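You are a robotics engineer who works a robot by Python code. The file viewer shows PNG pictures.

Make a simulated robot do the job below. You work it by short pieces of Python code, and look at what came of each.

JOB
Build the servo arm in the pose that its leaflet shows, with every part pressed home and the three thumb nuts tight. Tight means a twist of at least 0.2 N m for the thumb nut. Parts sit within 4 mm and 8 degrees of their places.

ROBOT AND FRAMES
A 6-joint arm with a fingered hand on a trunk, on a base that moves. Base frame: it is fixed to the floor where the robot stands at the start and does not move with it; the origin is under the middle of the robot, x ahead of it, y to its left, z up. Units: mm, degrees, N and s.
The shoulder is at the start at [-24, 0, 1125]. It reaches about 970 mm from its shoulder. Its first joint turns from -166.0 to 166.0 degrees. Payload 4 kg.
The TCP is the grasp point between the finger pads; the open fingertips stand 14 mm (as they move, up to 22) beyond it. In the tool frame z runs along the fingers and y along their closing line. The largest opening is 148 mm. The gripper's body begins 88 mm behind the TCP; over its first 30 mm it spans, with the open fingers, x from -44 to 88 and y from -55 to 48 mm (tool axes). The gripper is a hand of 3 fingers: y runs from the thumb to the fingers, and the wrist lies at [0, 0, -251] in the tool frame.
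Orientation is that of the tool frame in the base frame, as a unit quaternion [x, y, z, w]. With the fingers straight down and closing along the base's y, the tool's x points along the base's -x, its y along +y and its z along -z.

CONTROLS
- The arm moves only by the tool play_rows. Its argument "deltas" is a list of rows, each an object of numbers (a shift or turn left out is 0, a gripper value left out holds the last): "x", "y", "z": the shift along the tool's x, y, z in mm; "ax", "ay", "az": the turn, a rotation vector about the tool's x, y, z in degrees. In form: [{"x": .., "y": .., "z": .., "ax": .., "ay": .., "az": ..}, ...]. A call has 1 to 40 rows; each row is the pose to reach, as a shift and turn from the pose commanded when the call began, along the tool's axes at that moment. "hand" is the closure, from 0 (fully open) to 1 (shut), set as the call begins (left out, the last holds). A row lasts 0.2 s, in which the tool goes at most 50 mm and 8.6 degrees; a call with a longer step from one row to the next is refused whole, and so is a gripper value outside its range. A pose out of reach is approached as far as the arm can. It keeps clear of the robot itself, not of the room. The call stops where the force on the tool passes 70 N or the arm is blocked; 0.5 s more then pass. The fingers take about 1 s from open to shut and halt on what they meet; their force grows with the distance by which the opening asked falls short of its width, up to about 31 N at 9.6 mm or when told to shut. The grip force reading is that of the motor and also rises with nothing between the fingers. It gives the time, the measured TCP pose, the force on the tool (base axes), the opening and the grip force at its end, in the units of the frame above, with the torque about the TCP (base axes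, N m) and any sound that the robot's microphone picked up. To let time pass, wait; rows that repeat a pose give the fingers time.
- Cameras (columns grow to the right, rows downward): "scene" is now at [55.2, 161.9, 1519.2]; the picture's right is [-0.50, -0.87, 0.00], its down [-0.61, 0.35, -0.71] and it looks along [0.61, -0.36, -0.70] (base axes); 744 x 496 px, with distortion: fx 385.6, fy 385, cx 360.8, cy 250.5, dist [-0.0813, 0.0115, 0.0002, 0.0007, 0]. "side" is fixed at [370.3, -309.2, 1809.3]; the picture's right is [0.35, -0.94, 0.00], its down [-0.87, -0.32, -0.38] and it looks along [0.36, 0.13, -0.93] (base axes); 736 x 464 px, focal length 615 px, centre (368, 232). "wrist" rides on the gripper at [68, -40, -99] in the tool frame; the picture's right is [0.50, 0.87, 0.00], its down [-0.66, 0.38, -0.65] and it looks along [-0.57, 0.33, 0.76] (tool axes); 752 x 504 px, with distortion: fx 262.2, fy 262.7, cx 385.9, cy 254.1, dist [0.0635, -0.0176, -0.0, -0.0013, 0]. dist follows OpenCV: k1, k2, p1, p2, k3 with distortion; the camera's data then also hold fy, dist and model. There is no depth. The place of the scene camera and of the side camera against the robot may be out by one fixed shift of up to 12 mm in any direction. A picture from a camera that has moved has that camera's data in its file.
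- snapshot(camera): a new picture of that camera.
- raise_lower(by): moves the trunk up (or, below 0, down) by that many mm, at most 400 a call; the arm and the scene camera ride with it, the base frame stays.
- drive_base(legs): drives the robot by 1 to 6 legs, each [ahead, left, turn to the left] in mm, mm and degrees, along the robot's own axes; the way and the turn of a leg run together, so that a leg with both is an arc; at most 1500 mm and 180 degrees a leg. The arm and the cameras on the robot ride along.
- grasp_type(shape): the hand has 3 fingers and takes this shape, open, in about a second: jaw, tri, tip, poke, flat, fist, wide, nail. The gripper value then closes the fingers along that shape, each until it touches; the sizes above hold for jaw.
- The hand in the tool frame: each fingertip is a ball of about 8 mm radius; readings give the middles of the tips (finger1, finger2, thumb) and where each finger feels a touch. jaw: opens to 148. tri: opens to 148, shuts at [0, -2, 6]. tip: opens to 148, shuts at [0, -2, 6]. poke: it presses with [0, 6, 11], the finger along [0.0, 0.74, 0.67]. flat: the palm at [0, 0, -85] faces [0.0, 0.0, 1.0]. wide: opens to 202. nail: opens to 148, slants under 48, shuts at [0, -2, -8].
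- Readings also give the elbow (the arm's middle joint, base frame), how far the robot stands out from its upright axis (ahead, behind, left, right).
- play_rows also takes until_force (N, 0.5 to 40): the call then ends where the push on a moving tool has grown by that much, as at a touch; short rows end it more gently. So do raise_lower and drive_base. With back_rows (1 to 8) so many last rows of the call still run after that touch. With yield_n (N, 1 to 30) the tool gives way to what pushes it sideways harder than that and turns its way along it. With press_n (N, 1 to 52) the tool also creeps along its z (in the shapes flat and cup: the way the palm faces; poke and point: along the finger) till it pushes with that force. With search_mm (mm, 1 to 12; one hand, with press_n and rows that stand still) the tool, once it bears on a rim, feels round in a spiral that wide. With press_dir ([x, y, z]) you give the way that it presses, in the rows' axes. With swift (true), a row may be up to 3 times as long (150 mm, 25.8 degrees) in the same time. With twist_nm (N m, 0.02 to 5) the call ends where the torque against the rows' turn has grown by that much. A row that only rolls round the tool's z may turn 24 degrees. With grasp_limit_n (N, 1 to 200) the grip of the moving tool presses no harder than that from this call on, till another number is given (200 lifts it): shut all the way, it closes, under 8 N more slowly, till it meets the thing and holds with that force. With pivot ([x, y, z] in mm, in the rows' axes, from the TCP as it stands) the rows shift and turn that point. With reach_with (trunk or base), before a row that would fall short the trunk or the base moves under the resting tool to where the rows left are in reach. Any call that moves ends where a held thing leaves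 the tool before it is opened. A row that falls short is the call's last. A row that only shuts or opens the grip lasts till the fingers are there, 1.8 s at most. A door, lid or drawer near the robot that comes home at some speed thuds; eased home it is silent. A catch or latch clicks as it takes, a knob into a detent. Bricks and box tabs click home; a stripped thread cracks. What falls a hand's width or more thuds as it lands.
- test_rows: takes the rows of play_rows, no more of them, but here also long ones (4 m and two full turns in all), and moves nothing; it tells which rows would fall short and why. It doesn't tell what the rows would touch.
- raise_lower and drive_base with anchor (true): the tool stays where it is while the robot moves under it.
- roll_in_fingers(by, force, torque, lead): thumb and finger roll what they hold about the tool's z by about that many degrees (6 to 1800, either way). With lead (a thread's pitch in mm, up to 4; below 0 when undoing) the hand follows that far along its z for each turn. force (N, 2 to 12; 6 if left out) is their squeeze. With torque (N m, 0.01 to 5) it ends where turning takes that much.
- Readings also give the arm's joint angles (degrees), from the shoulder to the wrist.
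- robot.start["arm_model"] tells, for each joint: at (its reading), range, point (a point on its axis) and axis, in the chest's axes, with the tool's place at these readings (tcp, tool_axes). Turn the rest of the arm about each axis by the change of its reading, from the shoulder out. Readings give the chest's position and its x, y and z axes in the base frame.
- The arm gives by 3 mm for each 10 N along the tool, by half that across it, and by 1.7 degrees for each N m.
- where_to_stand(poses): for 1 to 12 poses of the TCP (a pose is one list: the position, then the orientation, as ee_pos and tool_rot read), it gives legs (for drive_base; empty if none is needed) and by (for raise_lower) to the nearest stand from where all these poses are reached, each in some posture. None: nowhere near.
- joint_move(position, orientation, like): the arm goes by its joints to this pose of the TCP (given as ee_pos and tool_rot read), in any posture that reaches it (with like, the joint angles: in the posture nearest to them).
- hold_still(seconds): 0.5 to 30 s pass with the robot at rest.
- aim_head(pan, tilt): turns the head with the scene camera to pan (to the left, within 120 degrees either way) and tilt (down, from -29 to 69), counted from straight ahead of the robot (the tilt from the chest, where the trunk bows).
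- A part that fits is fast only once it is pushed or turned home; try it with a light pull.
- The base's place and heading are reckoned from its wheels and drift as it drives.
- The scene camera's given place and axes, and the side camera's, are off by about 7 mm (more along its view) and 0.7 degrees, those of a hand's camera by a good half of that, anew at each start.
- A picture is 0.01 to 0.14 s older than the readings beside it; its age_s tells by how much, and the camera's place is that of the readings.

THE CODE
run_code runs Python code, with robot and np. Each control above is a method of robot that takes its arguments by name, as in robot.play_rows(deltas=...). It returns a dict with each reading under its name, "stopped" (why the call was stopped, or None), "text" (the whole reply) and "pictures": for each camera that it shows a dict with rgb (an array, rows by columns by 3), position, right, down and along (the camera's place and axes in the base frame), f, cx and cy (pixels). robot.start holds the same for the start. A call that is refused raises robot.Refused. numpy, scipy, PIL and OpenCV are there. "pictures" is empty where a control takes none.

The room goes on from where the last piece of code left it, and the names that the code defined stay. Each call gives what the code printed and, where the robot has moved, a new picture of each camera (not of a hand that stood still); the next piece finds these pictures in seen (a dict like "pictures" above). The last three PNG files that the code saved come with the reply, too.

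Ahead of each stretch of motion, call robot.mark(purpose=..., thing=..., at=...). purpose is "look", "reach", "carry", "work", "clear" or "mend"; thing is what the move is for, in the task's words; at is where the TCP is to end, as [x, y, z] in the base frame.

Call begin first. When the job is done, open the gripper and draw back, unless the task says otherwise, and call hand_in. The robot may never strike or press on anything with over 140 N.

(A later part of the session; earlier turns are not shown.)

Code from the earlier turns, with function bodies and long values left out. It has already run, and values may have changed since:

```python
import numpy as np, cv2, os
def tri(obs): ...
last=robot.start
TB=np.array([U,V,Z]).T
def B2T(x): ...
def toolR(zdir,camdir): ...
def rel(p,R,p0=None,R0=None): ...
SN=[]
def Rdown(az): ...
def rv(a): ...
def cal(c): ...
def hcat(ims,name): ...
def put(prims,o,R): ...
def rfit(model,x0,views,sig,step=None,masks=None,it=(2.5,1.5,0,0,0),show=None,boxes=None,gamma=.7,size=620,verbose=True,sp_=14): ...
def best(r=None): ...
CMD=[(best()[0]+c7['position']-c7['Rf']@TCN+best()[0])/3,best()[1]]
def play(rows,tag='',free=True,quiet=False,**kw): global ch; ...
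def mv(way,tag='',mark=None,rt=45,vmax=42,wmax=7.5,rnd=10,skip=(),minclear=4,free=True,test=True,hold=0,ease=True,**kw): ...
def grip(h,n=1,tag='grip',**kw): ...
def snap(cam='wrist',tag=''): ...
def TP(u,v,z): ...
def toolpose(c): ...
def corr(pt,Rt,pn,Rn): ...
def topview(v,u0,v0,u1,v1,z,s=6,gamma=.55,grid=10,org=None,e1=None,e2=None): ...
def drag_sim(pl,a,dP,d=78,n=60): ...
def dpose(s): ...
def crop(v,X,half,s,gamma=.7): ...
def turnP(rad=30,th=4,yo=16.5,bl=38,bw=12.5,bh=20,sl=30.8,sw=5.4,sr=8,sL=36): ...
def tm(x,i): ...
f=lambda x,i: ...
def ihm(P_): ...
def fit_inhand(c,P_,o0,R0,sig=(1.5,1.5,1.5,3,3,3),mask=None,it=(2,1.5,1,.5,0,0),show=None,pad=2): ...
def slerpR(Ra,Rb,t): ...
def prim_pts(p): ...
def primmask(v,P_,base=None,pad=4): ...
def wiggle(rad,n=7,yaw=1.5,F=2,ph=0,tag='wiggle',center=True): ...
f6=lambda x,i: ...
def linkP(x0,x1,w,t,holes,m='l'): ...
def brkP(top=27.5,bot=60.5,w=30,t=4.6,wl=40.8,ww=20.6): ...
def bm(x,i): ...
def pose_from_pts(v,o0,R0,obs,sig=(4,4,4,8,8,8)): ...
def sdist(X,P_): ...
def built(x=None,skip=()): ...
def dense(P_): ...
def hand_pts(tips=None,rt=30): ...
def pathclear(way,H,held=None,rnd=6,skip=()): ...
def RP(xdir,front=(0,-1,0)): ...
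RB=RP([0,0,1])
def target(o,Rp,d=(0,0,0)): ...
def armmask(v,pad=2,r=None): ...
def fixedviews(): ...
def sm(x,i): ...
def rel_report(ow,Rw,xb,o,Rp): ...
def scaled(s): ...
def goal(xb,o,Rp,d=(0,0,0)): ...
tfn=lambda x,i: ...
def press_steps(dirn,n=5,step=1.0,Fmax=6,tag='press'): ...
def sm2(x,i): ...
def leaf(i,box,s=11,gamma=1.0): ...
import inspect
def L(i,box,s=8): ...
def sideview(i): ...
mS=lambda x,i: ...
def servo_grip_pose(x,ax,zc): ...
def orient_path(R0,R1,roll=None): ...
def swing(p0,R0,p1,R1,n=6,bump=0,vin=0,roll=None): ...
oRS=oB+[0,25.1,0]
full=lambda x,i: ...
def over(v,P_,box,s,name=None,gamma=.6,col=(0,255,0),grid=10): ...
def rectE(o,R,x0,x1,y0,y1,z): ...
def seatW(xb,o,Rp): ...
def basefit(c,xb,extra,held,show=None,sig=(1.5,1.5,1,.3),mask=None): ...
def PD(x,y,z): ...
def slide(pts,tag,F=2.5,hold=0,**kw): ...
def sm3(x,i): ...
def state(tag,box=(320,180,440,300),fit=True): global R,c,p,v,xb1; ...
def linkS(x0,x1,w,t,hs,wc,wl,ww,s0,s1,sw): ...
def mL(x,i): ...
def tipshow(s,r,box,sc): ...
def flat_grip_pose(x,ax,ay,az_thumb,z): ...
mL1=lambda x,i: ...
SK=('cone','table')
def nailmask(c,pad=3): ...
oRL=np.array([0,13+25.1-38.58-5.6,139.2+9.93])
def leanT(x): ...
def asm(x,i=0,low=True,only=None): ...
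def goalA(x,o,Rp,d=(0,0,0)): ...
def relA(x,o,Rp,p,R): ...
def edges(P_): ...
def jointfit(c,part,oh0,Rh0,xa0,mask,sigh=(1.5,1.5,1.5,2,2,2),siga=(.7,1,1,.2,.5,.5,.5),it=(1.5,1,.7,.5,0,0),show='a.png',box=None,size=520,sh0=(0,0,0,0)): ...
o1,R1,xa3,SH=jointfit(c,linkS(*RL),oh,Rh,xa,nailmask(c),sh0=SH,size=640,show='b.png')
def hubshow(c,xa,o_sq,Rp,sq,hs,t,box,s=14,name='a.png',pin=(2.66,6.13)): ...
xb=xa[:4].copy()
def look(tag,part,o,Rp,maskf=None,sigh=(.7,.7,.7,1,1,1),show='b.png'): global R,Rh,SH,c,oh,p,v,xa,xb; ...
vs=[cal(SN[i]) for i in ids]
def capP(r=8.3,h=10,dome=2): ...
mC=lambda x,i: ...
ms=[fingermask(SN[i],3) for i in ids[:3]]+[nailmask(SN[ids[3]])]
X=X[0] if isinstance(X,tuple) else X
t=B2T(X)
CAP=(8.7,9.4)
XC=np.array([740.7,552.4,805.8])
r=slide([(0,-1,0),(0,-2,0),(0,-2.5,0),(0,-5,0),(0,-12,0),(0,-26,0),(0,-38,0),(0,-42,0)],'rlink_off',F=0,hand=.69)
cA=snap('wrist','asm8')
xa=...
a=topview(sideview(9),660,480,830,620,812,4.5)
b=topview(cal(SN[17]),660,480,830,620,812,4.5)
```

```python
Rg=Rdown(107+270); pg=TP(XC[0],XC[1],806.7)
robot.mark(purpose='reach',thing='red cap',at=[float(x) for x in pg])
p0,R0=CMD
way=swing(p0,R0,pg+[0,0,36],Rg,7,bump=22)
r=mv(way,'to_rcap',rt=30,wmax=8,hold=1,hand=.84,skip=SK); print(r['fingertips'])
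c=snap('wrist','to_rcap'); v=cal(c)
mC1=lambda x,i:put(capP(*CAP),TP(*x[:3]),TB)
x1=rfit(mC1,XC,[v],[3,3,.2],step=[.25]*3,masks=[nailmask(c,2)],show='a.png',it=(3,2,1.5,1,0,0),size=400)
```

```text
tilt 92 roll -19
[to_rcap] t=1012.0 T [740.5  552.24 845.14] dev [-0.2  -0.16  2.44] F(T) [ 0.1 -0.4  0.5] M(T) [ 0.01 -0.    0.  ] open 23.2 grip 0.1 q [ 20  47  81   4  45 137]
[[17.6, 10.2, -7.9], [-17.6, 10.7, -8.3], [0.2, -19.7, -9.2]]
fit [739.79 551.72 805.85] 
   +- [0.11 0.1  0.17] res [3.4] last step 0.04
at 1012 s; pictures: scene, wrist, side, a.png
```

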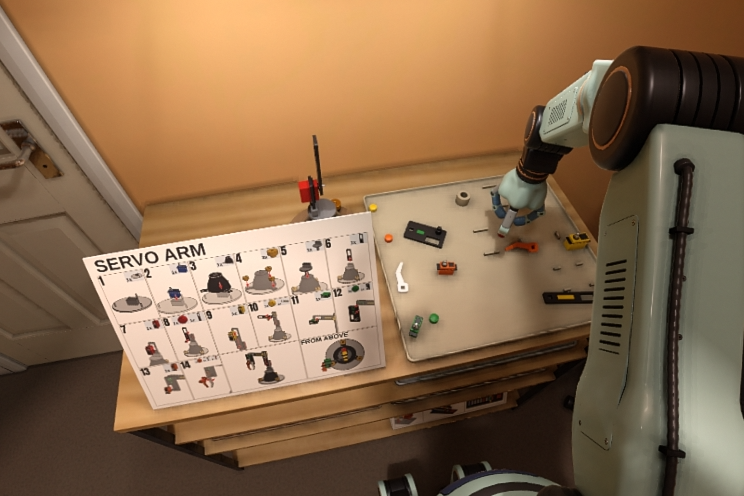

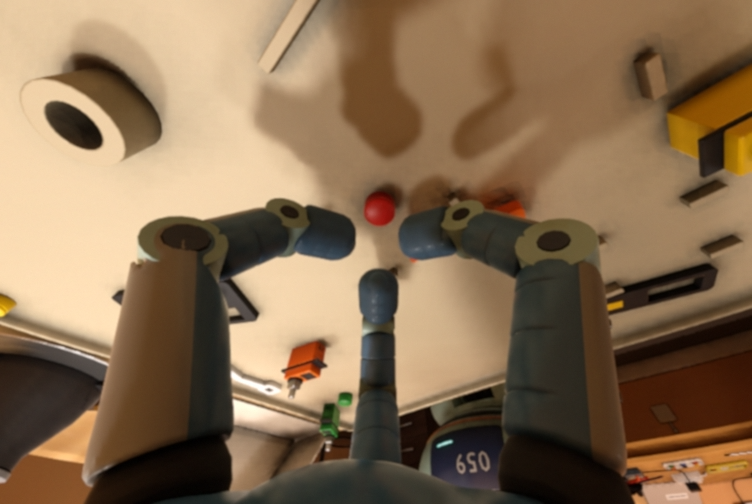

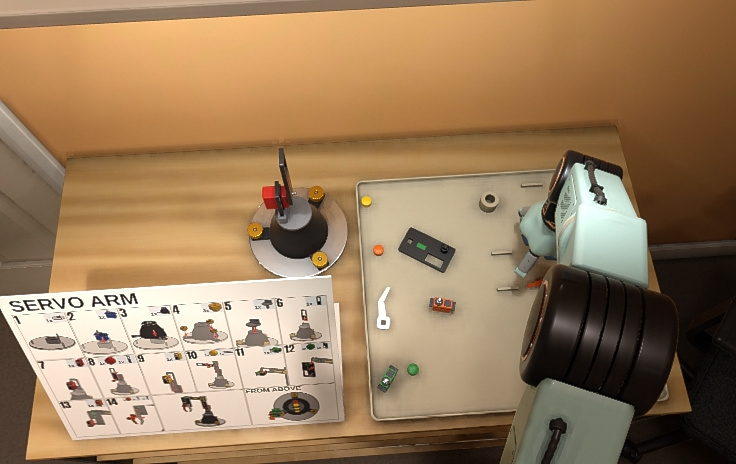

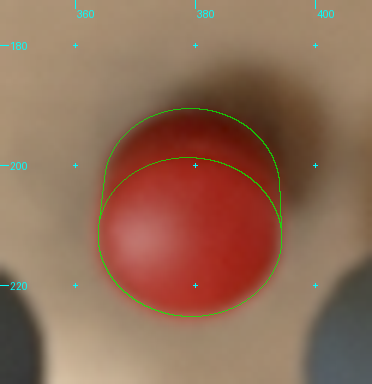

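```python
XC=np.array([740.1,552.0,805.8]); pg=TP(XC[0],XC[1],806.4); pn,Rn=toolpose(c)
r=mv([corr(pg,Rg,pn,Rn)],'rcap_down',rt=20,vmax=14,hold=1,skip=SK)
print(B2T(best()[0]-pg))
if abs(best()[0][2]-pg[2])<1.2:
    r=grip(.96,3,grasp_limit_n=6)
c=snap('wrist','rcap_grip'); tipshow(c,r,(320,190,440,310),7).save('a.png')
```

```text
[rcap_down] t=1013.1 T [740.57 551.35 806.46] dev [ 0.47 -0.54  2.15] F(T) [-0.1  0.  -0.1] M(T) [0.03 0.01 0.06] open 23.2 grip 0.0 q [ 20  51  81   3  41 138]
[ 0.47 -0.65  0.06]
[grip] t=1014.2 T [740.41 551.26 805.7 ] dev [ 0.17 -0.47  0.74] F(T) [-0.5  0.7 -0.1] M(T) [-0.01 -0.02  0.03] open 15.4 grip 5.6 q [ 20  51  81   3  41 138]
   meanF(T) [-0.05  0.1   0.  ]
   tips [[12.5, 6.9, -8.8], [-12.8, 7.2, -9.1], [-0.5, -15.1, -9.4]] touch [[7.9, 3.2, -7.7], [-8.5, 4.0, -8.7], [0.6, -8.3, -8.0]]
at 1014 s; pictures: scene, wrist, side, a.png
```

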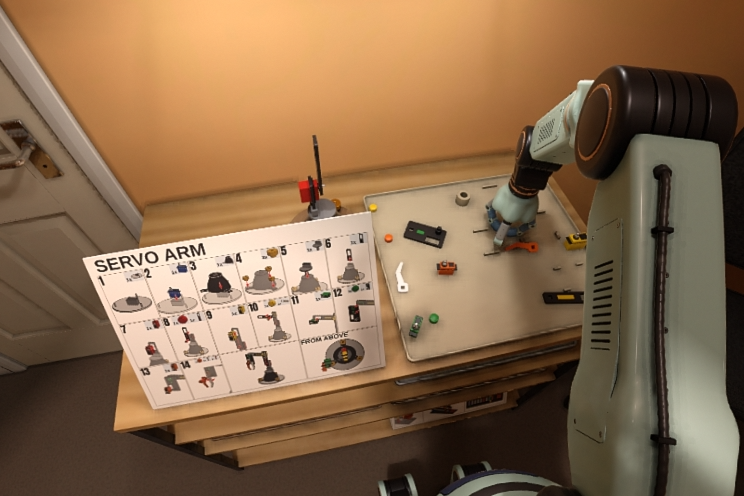

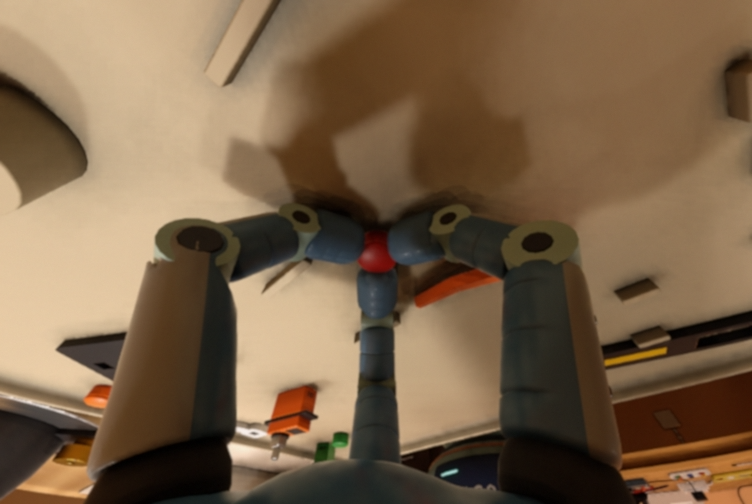

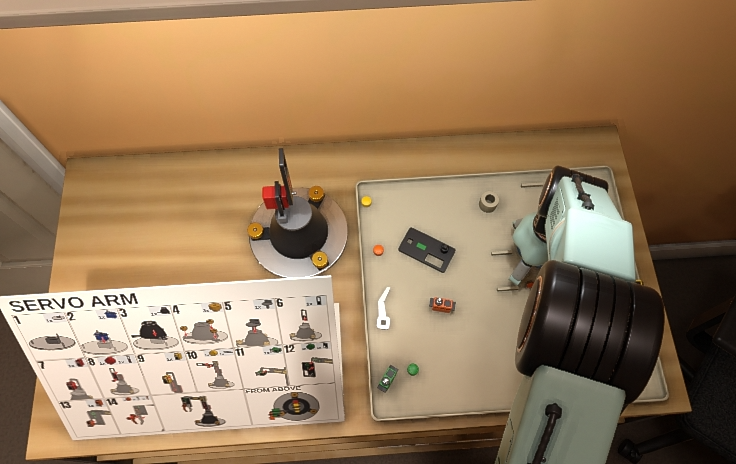

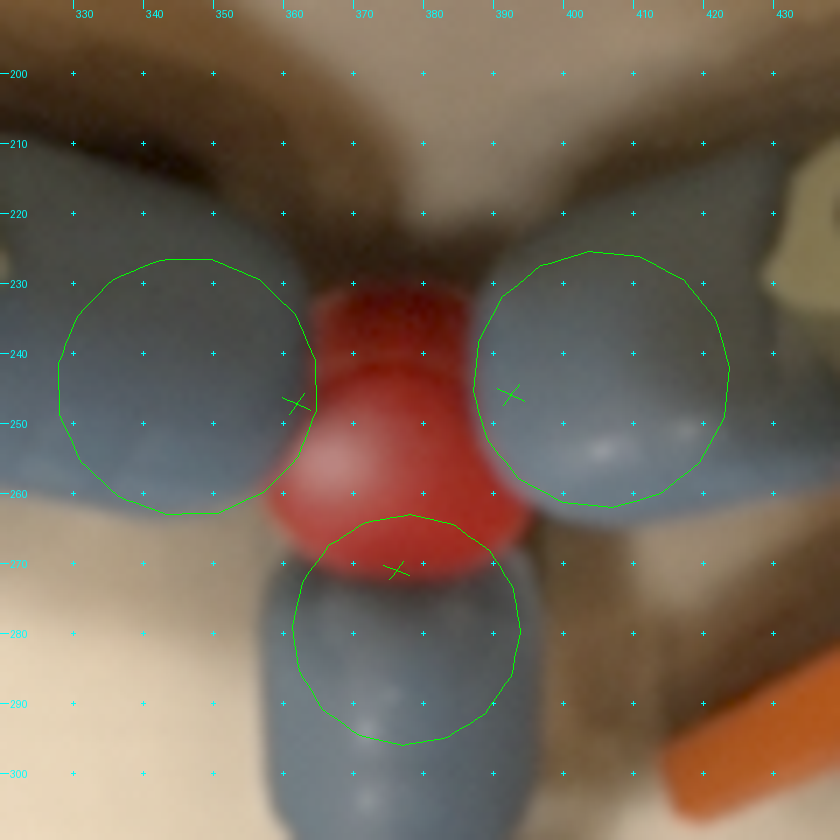

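```python
def capmask(c):
    m=np.zeros(c['rgb'].shape[:2],np.uint8); a=c['rgb'].astype(float)
    cv2.fillPoly(m,[np.array([(366,224),(386,224),(386,246),(389,256),(397,262),(396,268),(386,276),(366,276),(355,266),(356,261),(363,254),(366,244)])],255); return m
Rflip=np.diag([1.,-1,-1])
oh,Rh=fit_inhand(c,capP(*CAP),np.array([0,0,-.5]),Rflip,sig=(1,1,.3,1.5,1.5,0),mask=capmask(c),it=(1.5,1,.5,0,0),show='a.png'); print(oh,Rh)
oRC=oRL.copy()
Rt=toolR(PD(0,1,0),PD(.5,0,-.866))
def capgoal(xa,o,d,Rt):
    oo,R_=leanT(xa); Rn=rv(np.degrees(np.cross(Rt@Rh[:,2],-R_[:,1])))@Rt
    return oo+R_@(np.array(o)+d)-Rn@oh,Rn
xb=xa[:4].copy()
p1,R1=capgoal(xa,oRC,(0,-50,0),Rt); p2,R2=capgoal(xa,oRC,(0,-20,0),Rt)
p0,R0=best(); pa=p0+[0,0,30]
way=[(p0+[0,0,12],R0),(pa,R0)]+swing(pa,R0,p1,R1,7,bump=20)+[(p2,R2)]
way=[corr(*w,p0,R0) for w in way]
robot.mark(purpose='carry',thing='red cap',at=[float(x) for x in capgoal(xa,oRC,(0,0,0),Rt)[0]])
qs=pathclear(way,hand_pts(last['fingertips']),rnd=10)
r=mv(way,'rcap_carry',rt=16,vmax=36,wmax=7,hold=1,skip=SK); print(r['fingertips'],r.get('touch'))
c=snap('wrist','rcap_carry')
```

```text
fit [-0.57 -0.18 -0.5   1.16  0.84  0.  ] 
   +- [0.28 0.22 0.27 1.13 1.01 0.  ] res [6.2] last step 0.09
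[-0.57 -0.18 -0.5 ] [[ 1.   -0.   -0.01]
 [ 0.   -1.    0.02]
 [-0.01 -0.02 -1.  ]]
tilt 91 roll 15
hand [290, 285, 268, 250, 233, 217, 200, 183, 169, 155, 144, 135, 118, 103, 90, 79, 67, 58, 49, 28, 19]
floor [820, 838, 846, 854, 861, 868, 875, 882, 889, 893, 898, 902, 906, 908, 900, 891, 883, 875, 866, 863, 863]
rows 21 ikerr 0.0 maxdq 4.6 qend [  7.  70.   0.  56.  83. 100. 135.] {'leaflet': (136, 33, 20), 'table': (5, 26, 0), 'wall': (127, 21, 19)}
[rcap_carry] t=1017.8 T [372.01 638.14 958.51] dev [-1.11 -0.87 -0.27] F(T) [-0.4  0.2 -0.5] M(T) [0.02 0.   0.  ] open 15.7 grip 5.8 q [  7  70  56  83 100 135]
[[12.6, 6.0, -7.6], [-13.4, 6.4, -9.0], [-0.5, -15.1, -9.4]] [[8.4, 4.3, -7.6], [-8.3, 3.0, -8.4], [1.0, -10.1, -7.2]]
at 1018 s; pictures: scene, wrist, side, a.png
```

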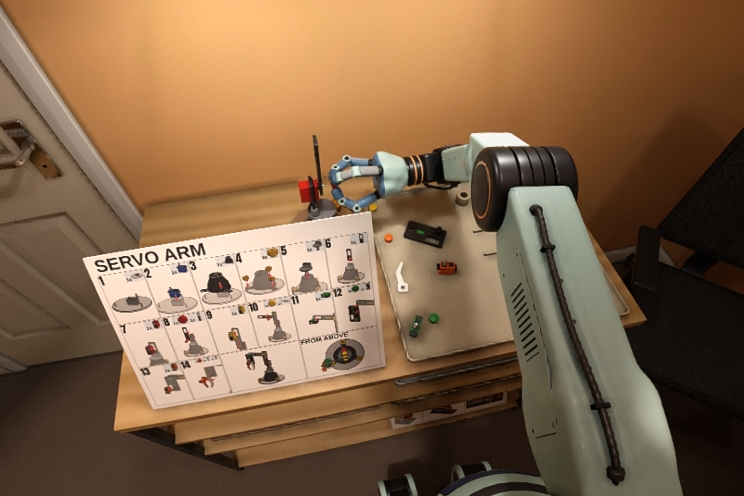

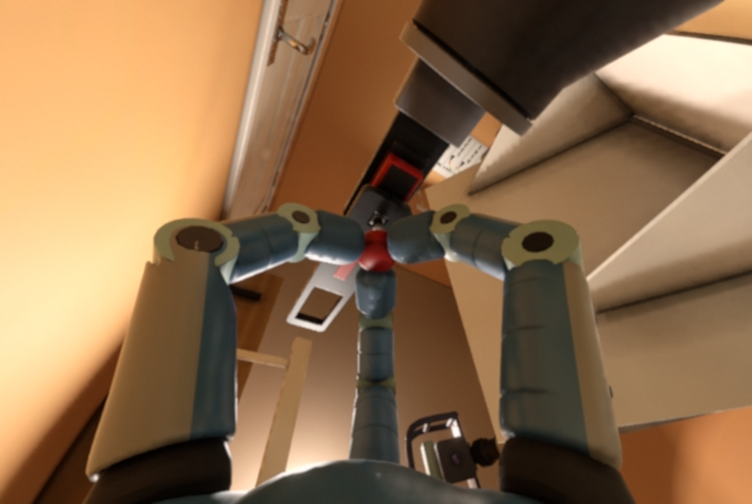

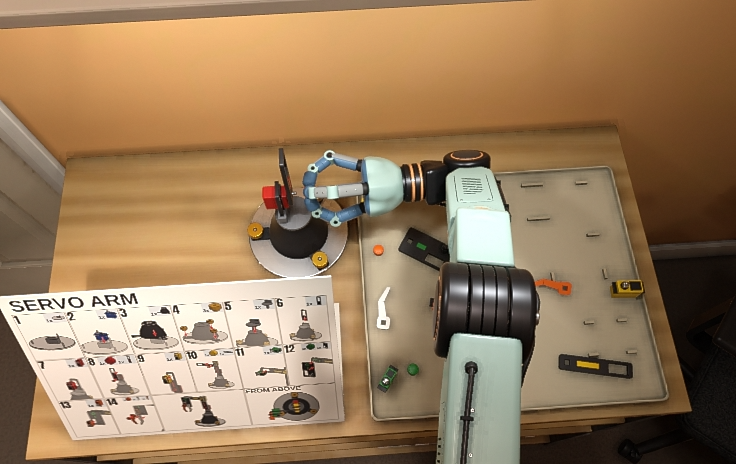

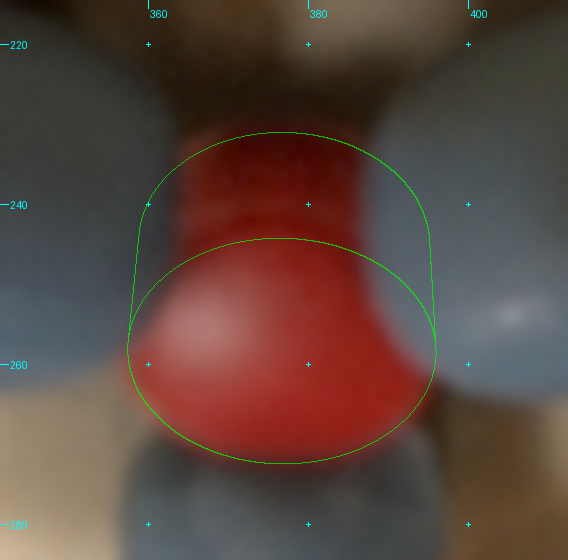

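```python
v=cal(c); p,R=toolpose(c)
oh,Rh=fit_inhand(c,capP(*CAP),oh,Rflip,sig=(1,1,.2,1,1,0),mask=capmask(c),it=(1.5,1,.5,0,0),show=None); print(oh)
mk=primmask(v,put(capP(*CAP),p+R@oh,R@Rh),nailmask(c,2),2)
xa1=rfit(asm,xa,[v],[1,1.5,1.5,.3,.4,.4,.4],step=[.25]*3+[.3]*4,masks=[mk],it=(2,1.5,1,.5,0,0),show='b.png',size=900,boxes=[(270,0,640,345)])
def caprel(xa,o,p,R):
    oo,R_=leanT(xa); e=R_.T@(p+R@oh-oo)-o; print('cap minus seat',e.round(2),'axis',np.degrees(R_.T@R@Rh[:,2]).round(1)[[0,2]]); return e
caprel(xa1,oRC,p,R)
def circ(o,R_,r,z): return [o+R_@[r*np.cos(a),r*np.sin(a),z] for a in np.linspace(0,2*np.pi,25)]
def capshow(c,xa,o_sq,box=(345,195,410,280),s=9,pin=(2.66,6.13),name='a.png',cap=None):
    cap=cap or CAP; v=cal(c); p,R=toolpose(c); oo,R_=leanT(xa); os_,Rs_=oo+R_@o_sq,R_@RB
    E=[circ(os_,Rs_,pin[0],z) for z in (0,pin[1])]+[rectE(os_,Rs_,-4.3,4.3,-4.3,4.3,0)]+[circ(p+R@oh,R@Rh,cap[0],z) for z in (0,cap[1])]
    hcat([over(v,E,box,s,gamma=.5),over(v,[],box,s,gamma=.5)],name)
oSQ=oRS+[0,-43.3,9.93]
capshow(c,xa1,oSQ)
```

```text
fit [-0.83 -0.95 -0.51  0.08  0.33  0.  ] 
   +- [0.29 0.36 0.19 0.98 0.95 0.  ] res [16.2] last step 0.22
[-0.83 -0.95 -0.51]
fit [347.47 639.56 810.06  92.44   0.    -0.11  -1.36] 
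   +- [0.05 0.03 0.02 0.07 0.03 0.02 0.08] res [9.2] last step 0.08
cap minus seat [ -0.24 -18.9    0.21] axis [ 0.3 -0.2]
at 1018 s; pictures: b.png, a.png
```

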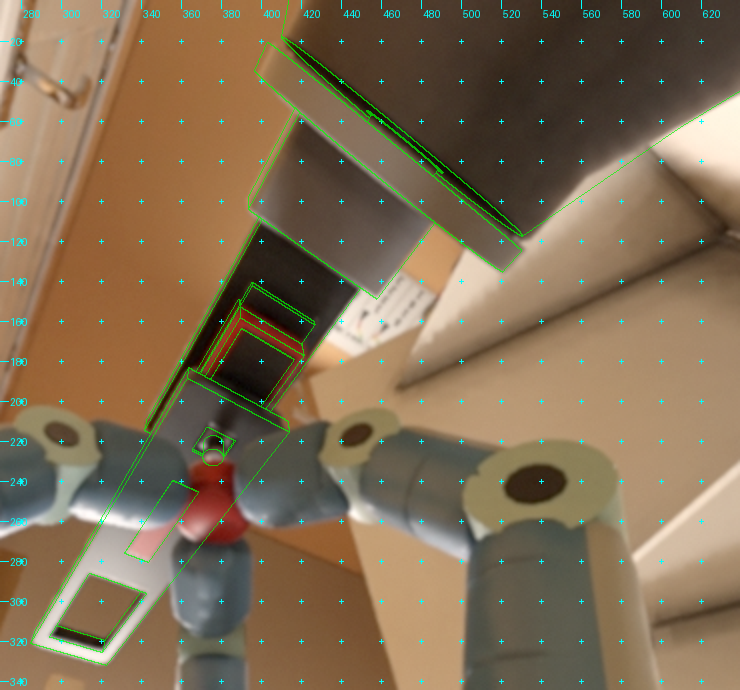

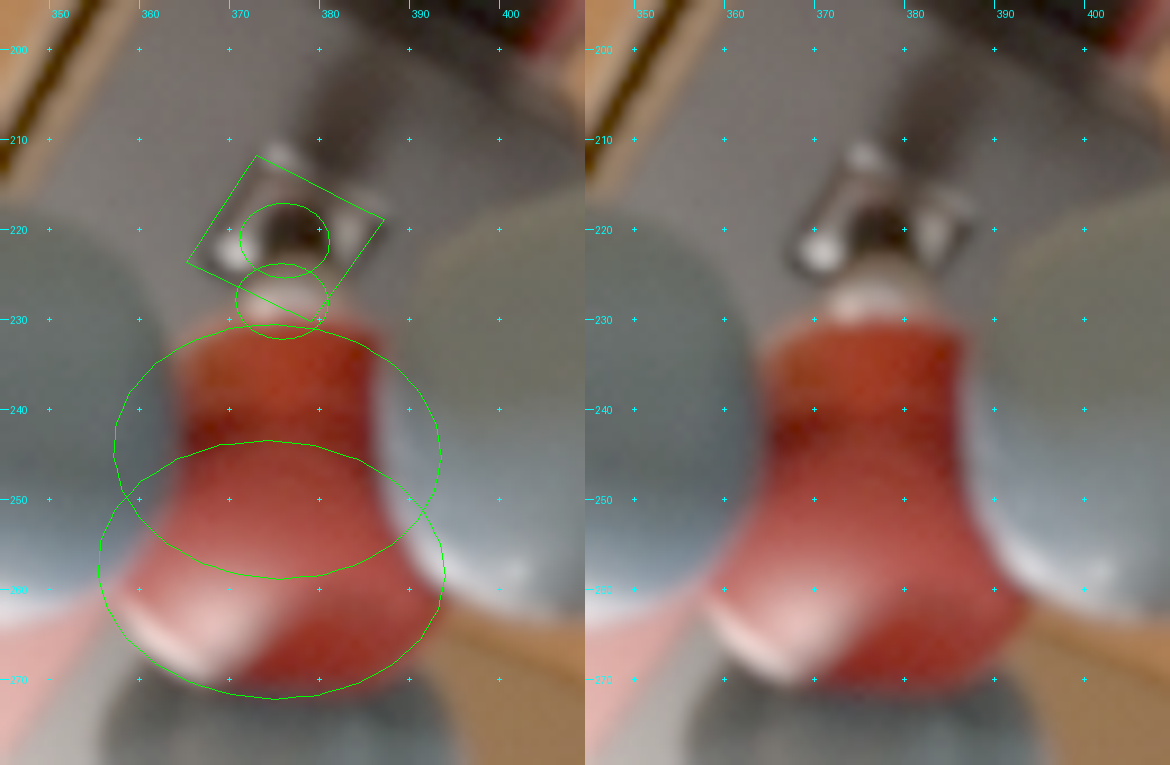

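```python
xa=xa1; xb=np.r_[xa[:3],xa[3]+xa[6]]
r=slide([(.4,y,-.1) for y in (4,8,10.5,12,13,13.8,14.6,15.4,16.2,17,17.8,18.6,19.4,20.2)],'rcap_on',F=2.0); print(r['fingertips'],r.get('touch'))
def caplook(tag,o,box=(270,0,640,345),sig=(1,1.5,1.5,.2,1.5,.7,.5)):
    global c,v,p,R,xa,oh,Rh
    c=snap('wrist',tag); v=cal(c); p,R=toolpose(c)
    mk=primmask(v,put(capP(*CAP),p+R@oh,R@Rh),nailmask(c,2),2)
    xa=rfit(asm,xa,[v],list(sig),step=[.25]*3+[.3]*4,masks=[mk],it=(2.5,2,1.5,1,.5,0,0),show='b.png',size=700,boxes=[box])
    return caprel(xa,o,p,R)
e=caplook('rcap_on',oRC); capshow(c,xa,oSQ)
```

```text
[rcap_on] t=1020.9 T [353.61 638.13 959.76] dev [ 1.03 -0.64  1.16] F(T) [-0.4  0.2  0.6] M(T) [-0.02 -0.    0.02] open 15.5 grip 5.9 q [  5  69  58  84  98 134]
   went (plate XYZ) [ 0.3 18.4  1.2]
[[12.6, 6.0, -7.6], [-13.8, 7.1, -8.8], [-0.5, -15.1, -9.4]] [[7.8, 2.9, -8.4], [-7.7, 3.1, -8.0], [-1.0, -9.3, -7.4]]
fit [347.63 639.67 809.91  92.72  -0.22   0.3   -2.02] 
   +- [0.06 0.03 0.02 0.08 0.04 0.03 0.1 ] res [12.2] last step 0.13
cap minus seat [ 0.15 -0.88  1.22] axis [ 0.6 -0.3]
at 1021 s; pictures: scene, wrist, side, b.png, a.png
```

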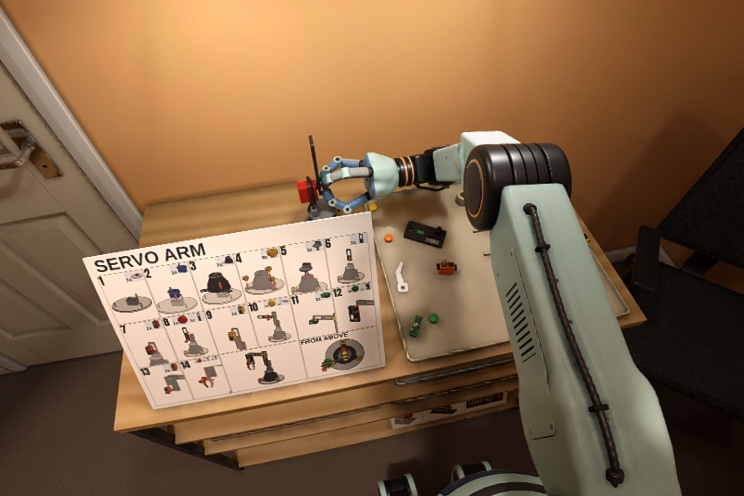

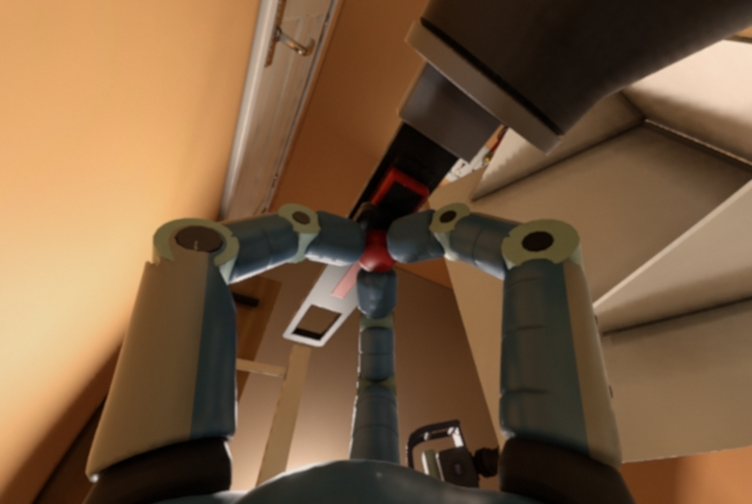

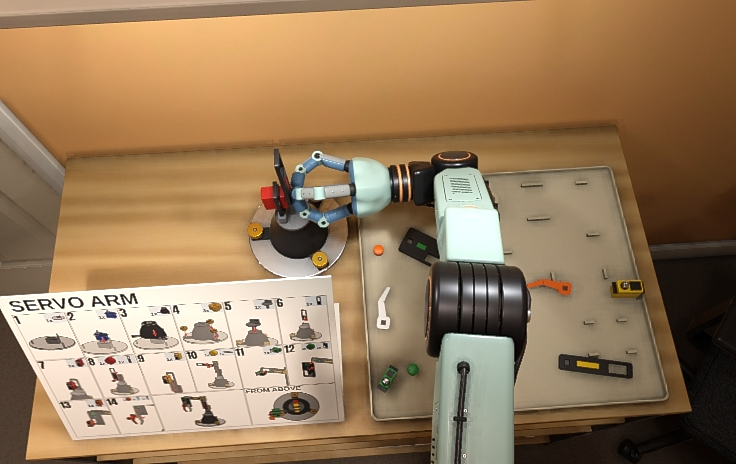

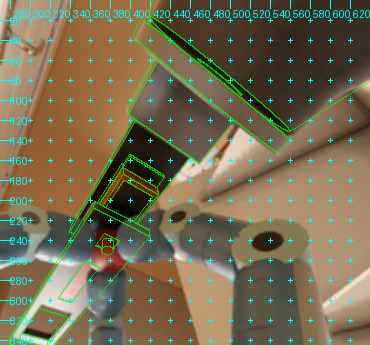

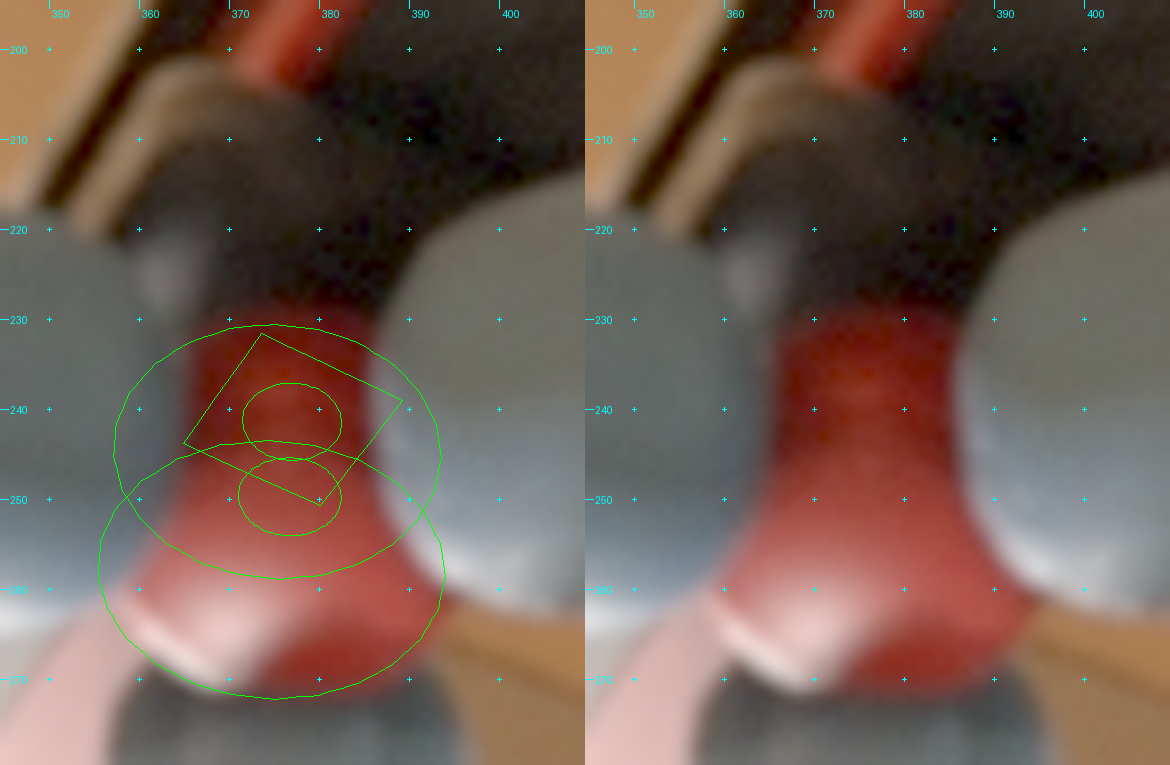

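```python
mk=primmask(v,put(capP(*CAP),p+R@oh,R@Rh),nailmask(c,2),2)
x0=xa1.copy(); x0[4]=-2.5
_,_,xa,SH=jointfit(c,None,oh,Rh,x0,mk,siga=(.7,1,1,.2,2,.7,.5),it=(2.5,2,1.5,1,.5,0,0),sh0=SH,size=640,show='b.png')
caprel(xa,oRC,p,R); capshow(c,xa,oSQ)
```

```text
fit [ -0.83  -0.95  -0.51   0.     0.     0.   348.72 639.8  809.95  92.02  -2.48  -0.32  -1.17  -2.43   1.17  -2.54   1.31] 
   +- [0.   0.   0.   0.   0.   0.   0.04 0.03 0.01 0.06 0.02 0.02 0.07 0.1  0.15 0.13 0.25] res [7.4, 15.1, 22.7] last step 0.05
cap minus seat [ 0.45 -2.15  0.28] axis [ 0.5 -2.6]
at 1021 s; pictures: b.png, a.png
```

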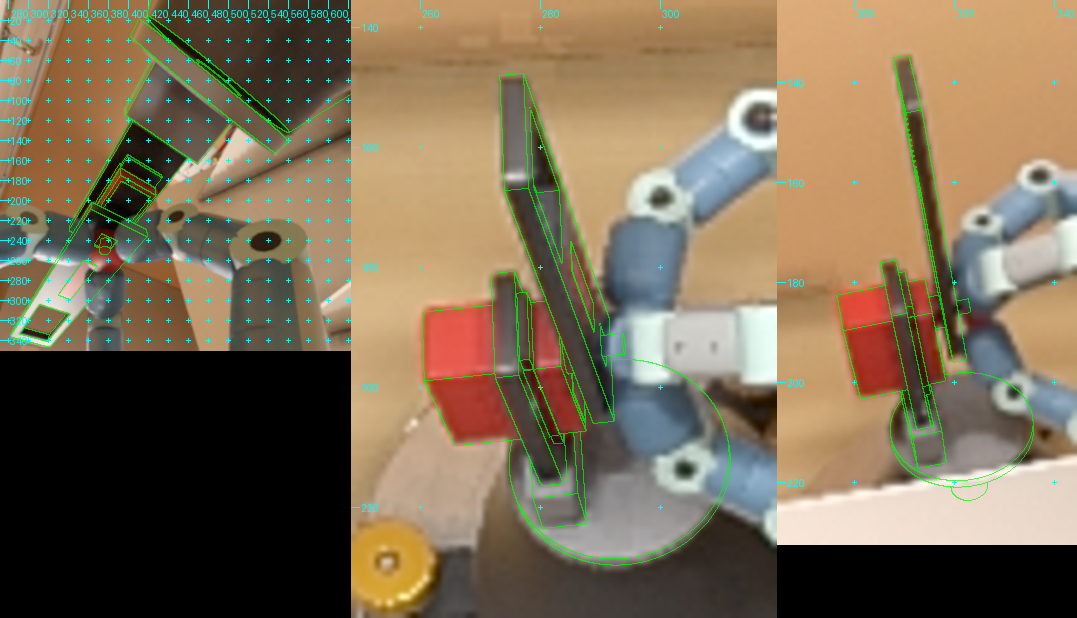

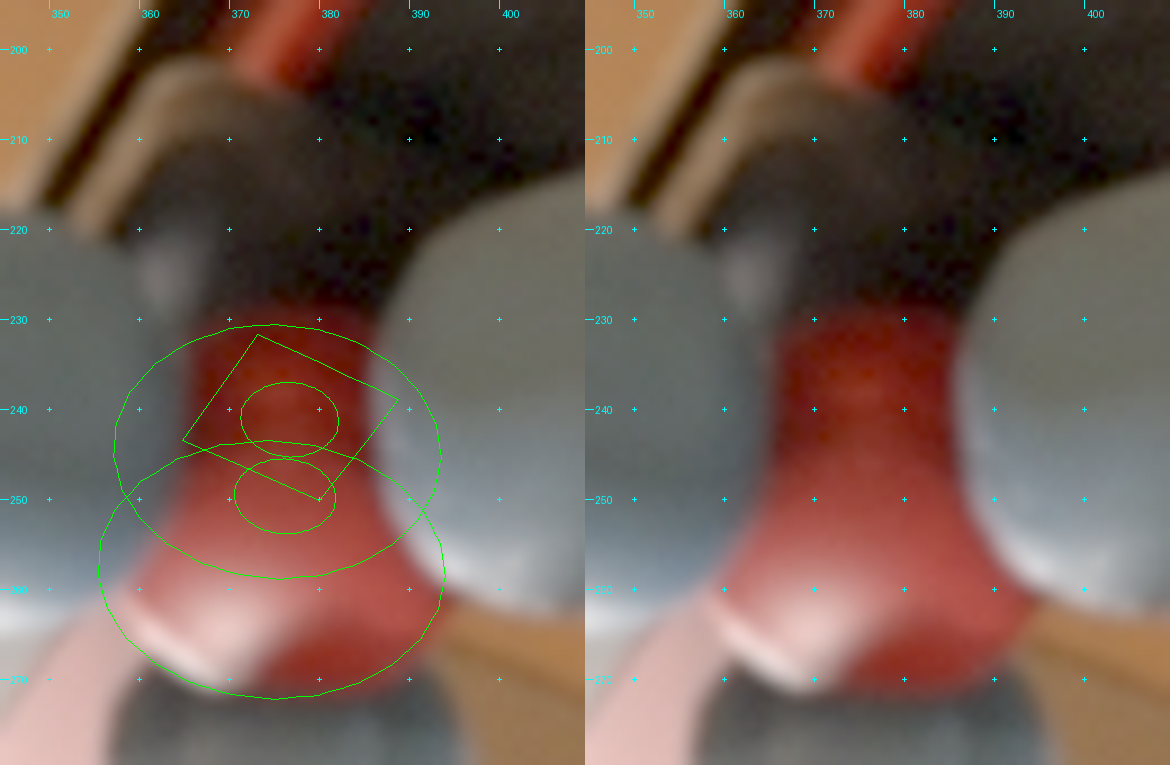

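```python
robot.mark(purpose='work',thing='red cap',at=[float(x) for x in best()[0]+PD(0,3,0)])
r=press_steps(PD(0,1,0),n=6,step=1.0,Fmax=3.8,tag='rcap_press'); print(r['fingertips'],r.get('touch'))
def caplook(tag,o,lean=None,show='b.png'):
    global c,v,p,R,xa,SH
    c=snap('wrist',tag); v=cal(c); p,R=toolpose(c)
    mk=primmask(v,put(capP(*CAP),p+R@oh,R@Rh),nailmask(c,2),2); x0=xa.copy()
    if lean is not None: x0[4]=lean
    _,_,xa,SH=jointfit(c,None,oh,Rh,x0,mk,siga=(.7,1,1,.2,2,.7,.5),it=(2.5,2,1.5,1,.5,0,0),sh0=SH,size=640,show=show)
    return caprel(xa,o,p,R)
e=caplook('rcap_press',oRC,-3); capshow(c,xa,oSQ)
```

```text
went 0.7 F 2.5 [2.5 0.  1.4]  
went 2.3 F 3.3 [ 3.3 -0.9  1.2]  
went 3.1 F 3.8 [3.8 0.4 1.4]  
[[13.2, 6.6, -8.9], [-13.8, 7.1, -8.8], [-0.1, -14.7, -9.8]] [[8.2, 3.1, -8.7], [-7.8, 3.5, -8.4], [0.2, -9.4, -9.2]]
fit [ -0.83  -0.95  -0.51   0.     0.     0.   347.49 639.4  809.54  91.91  -3.18  -0.39  -1.    -1.41   0.57  -1.68   0.53] 
   +- [0.   0.   0.   0.   0.   0.   0.04 0.03 0.02 0.06 0.02 0.02 0.07 0.1  0.15 0.12 0.23] res [8.3, 15.9, 21.7] last step 0.07
cap minus seat [ 0.17 -0.45 -0.46] axis [ 0.5 -3.4]
at 1022 s; pictures: scene, wrist, side, b.png, a.png
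```

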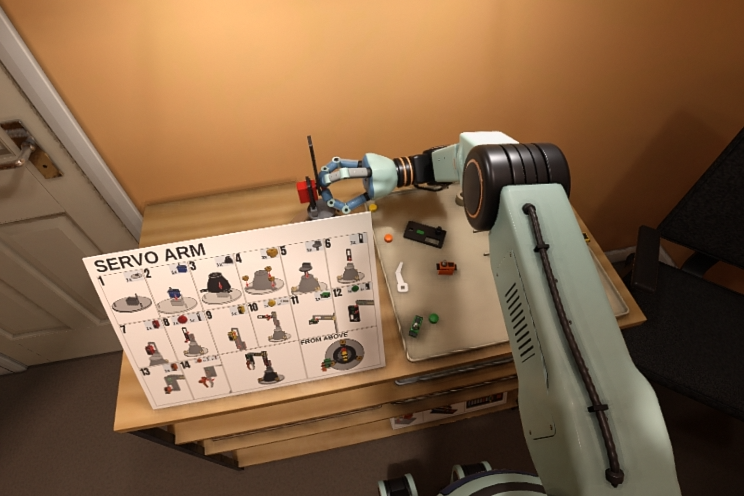

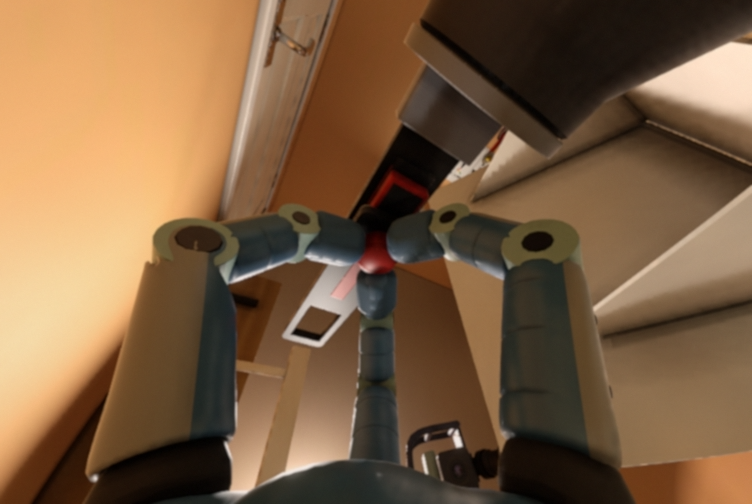

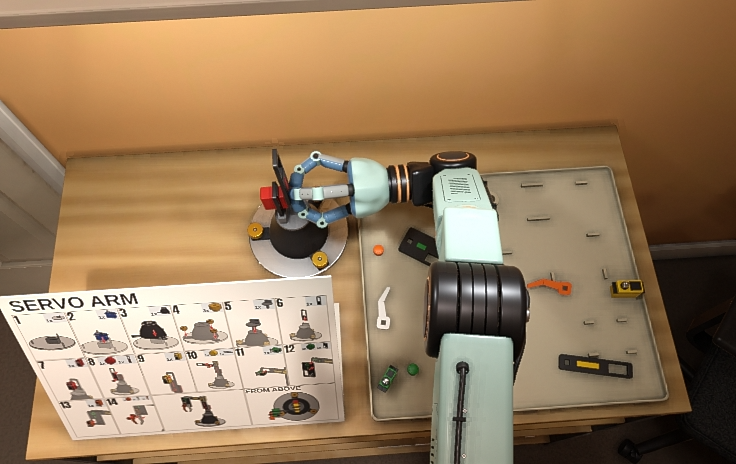

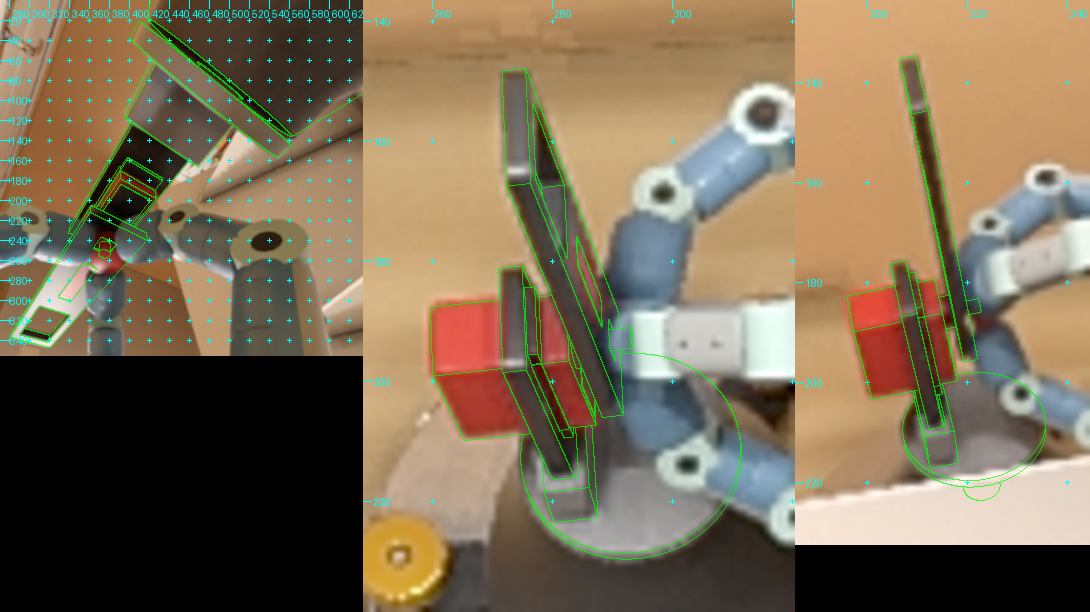

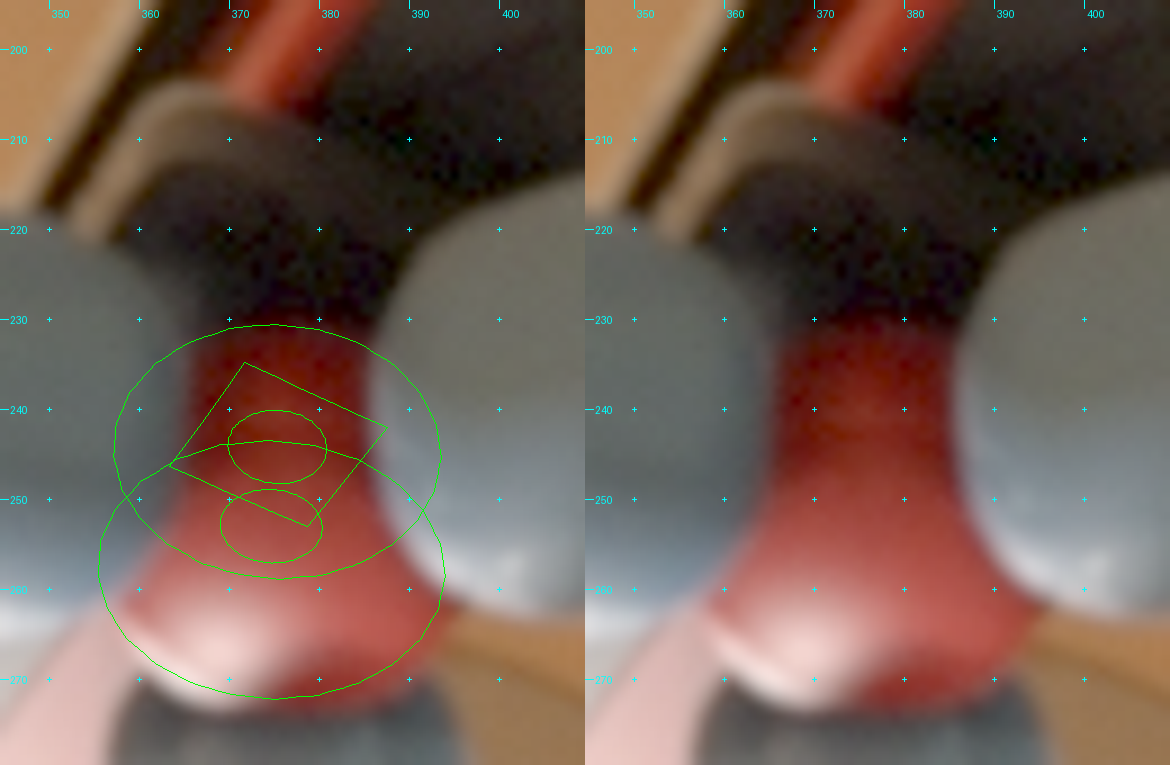

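```python
def turn_about(pw,rotv,n=2,tag='turn',shift=(0,0,0),**kw):
    rows=[]; pm,Rm=best(); pw=pw+CMD[0]-pm
    for k in range(1,n+1):
        Q=rv(np.array(rotv)*k/n); rows.append(rel(pw+Q@(CMD[0]-pw)+np.array(shift)*k/n,Q@CMD[1],*CMD))
    return play(rows,tag,free=False,**kw)
r=turn_about(best()[0],PD(-3,0,0),3,'rcap_tilt',shift=PD(0,0,.4)); print(r['fingertips'],r.get('touch'))
if 'heard' not in r:
    r=press_steps(PD(0,1,0),n=3,step=.8,Fmax=4.8,tag='rcap_press'); print(r['fingertips'],r.get('touch'))
e=caplook('rcap_press',oRC); capshow(c,xa,oSQ)
```

```text
[rcap_tilt] t=1023.0 T [350.01 637.12 959.12] dev [ 0.43 -1.6   0.12] F(T) [ 2.  -0.3  0.7] M(T) [-0.05  0.02  0.02] open 16.3 grip 5.6 q [  5  68  60  82  96 134]
[[13.2, 6.6, -8.9], [-13.8, 7.1, -8.8], [-0.1, -14.7, -9.8]] [[8.1, 2.9, -8.6], [-7.9, 4.5, -9.4], [0.6, -9.5, -8.3]]
went 0.5 F 2.3 [ 2.3 -0.5  0.7]  
went 0.6 F 1.2 [ 1.2 -0.3  0.6]  
went 1.8 F 2.7 [ 2.7 -0.1  1.2]  
[[13.4, 6.9, -8.4], [-14.1, 7.0, -9.5], [-0.1, -14.7, -9.8]] [[7.8, 3.9, -9.1], [-8.2, 4.1, -8.9], [0.0, -8.8, -10.0]]
fit [ -0.83  -0.95  -0.51   0.     0.     0.   347.62 639.74 809.7   92.11  -3.28   0.11  -1.12  -1.8    0.91  -2.15   1.07] 
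   +- [0.   0.   0.   0.   0.   0.   0.04 0.03 0.01 0.07 0.02 0.02 0.07 0.1  0.14 0.12 0.24] res [9.3, 15.7, 22.1] last step 0.05
cap minus seat [ 0.03  1.43 -0.08] axis [ 0.3 -0.7]
at 1024 s; pictures: scene, wrist, side, b.png, a.png
```

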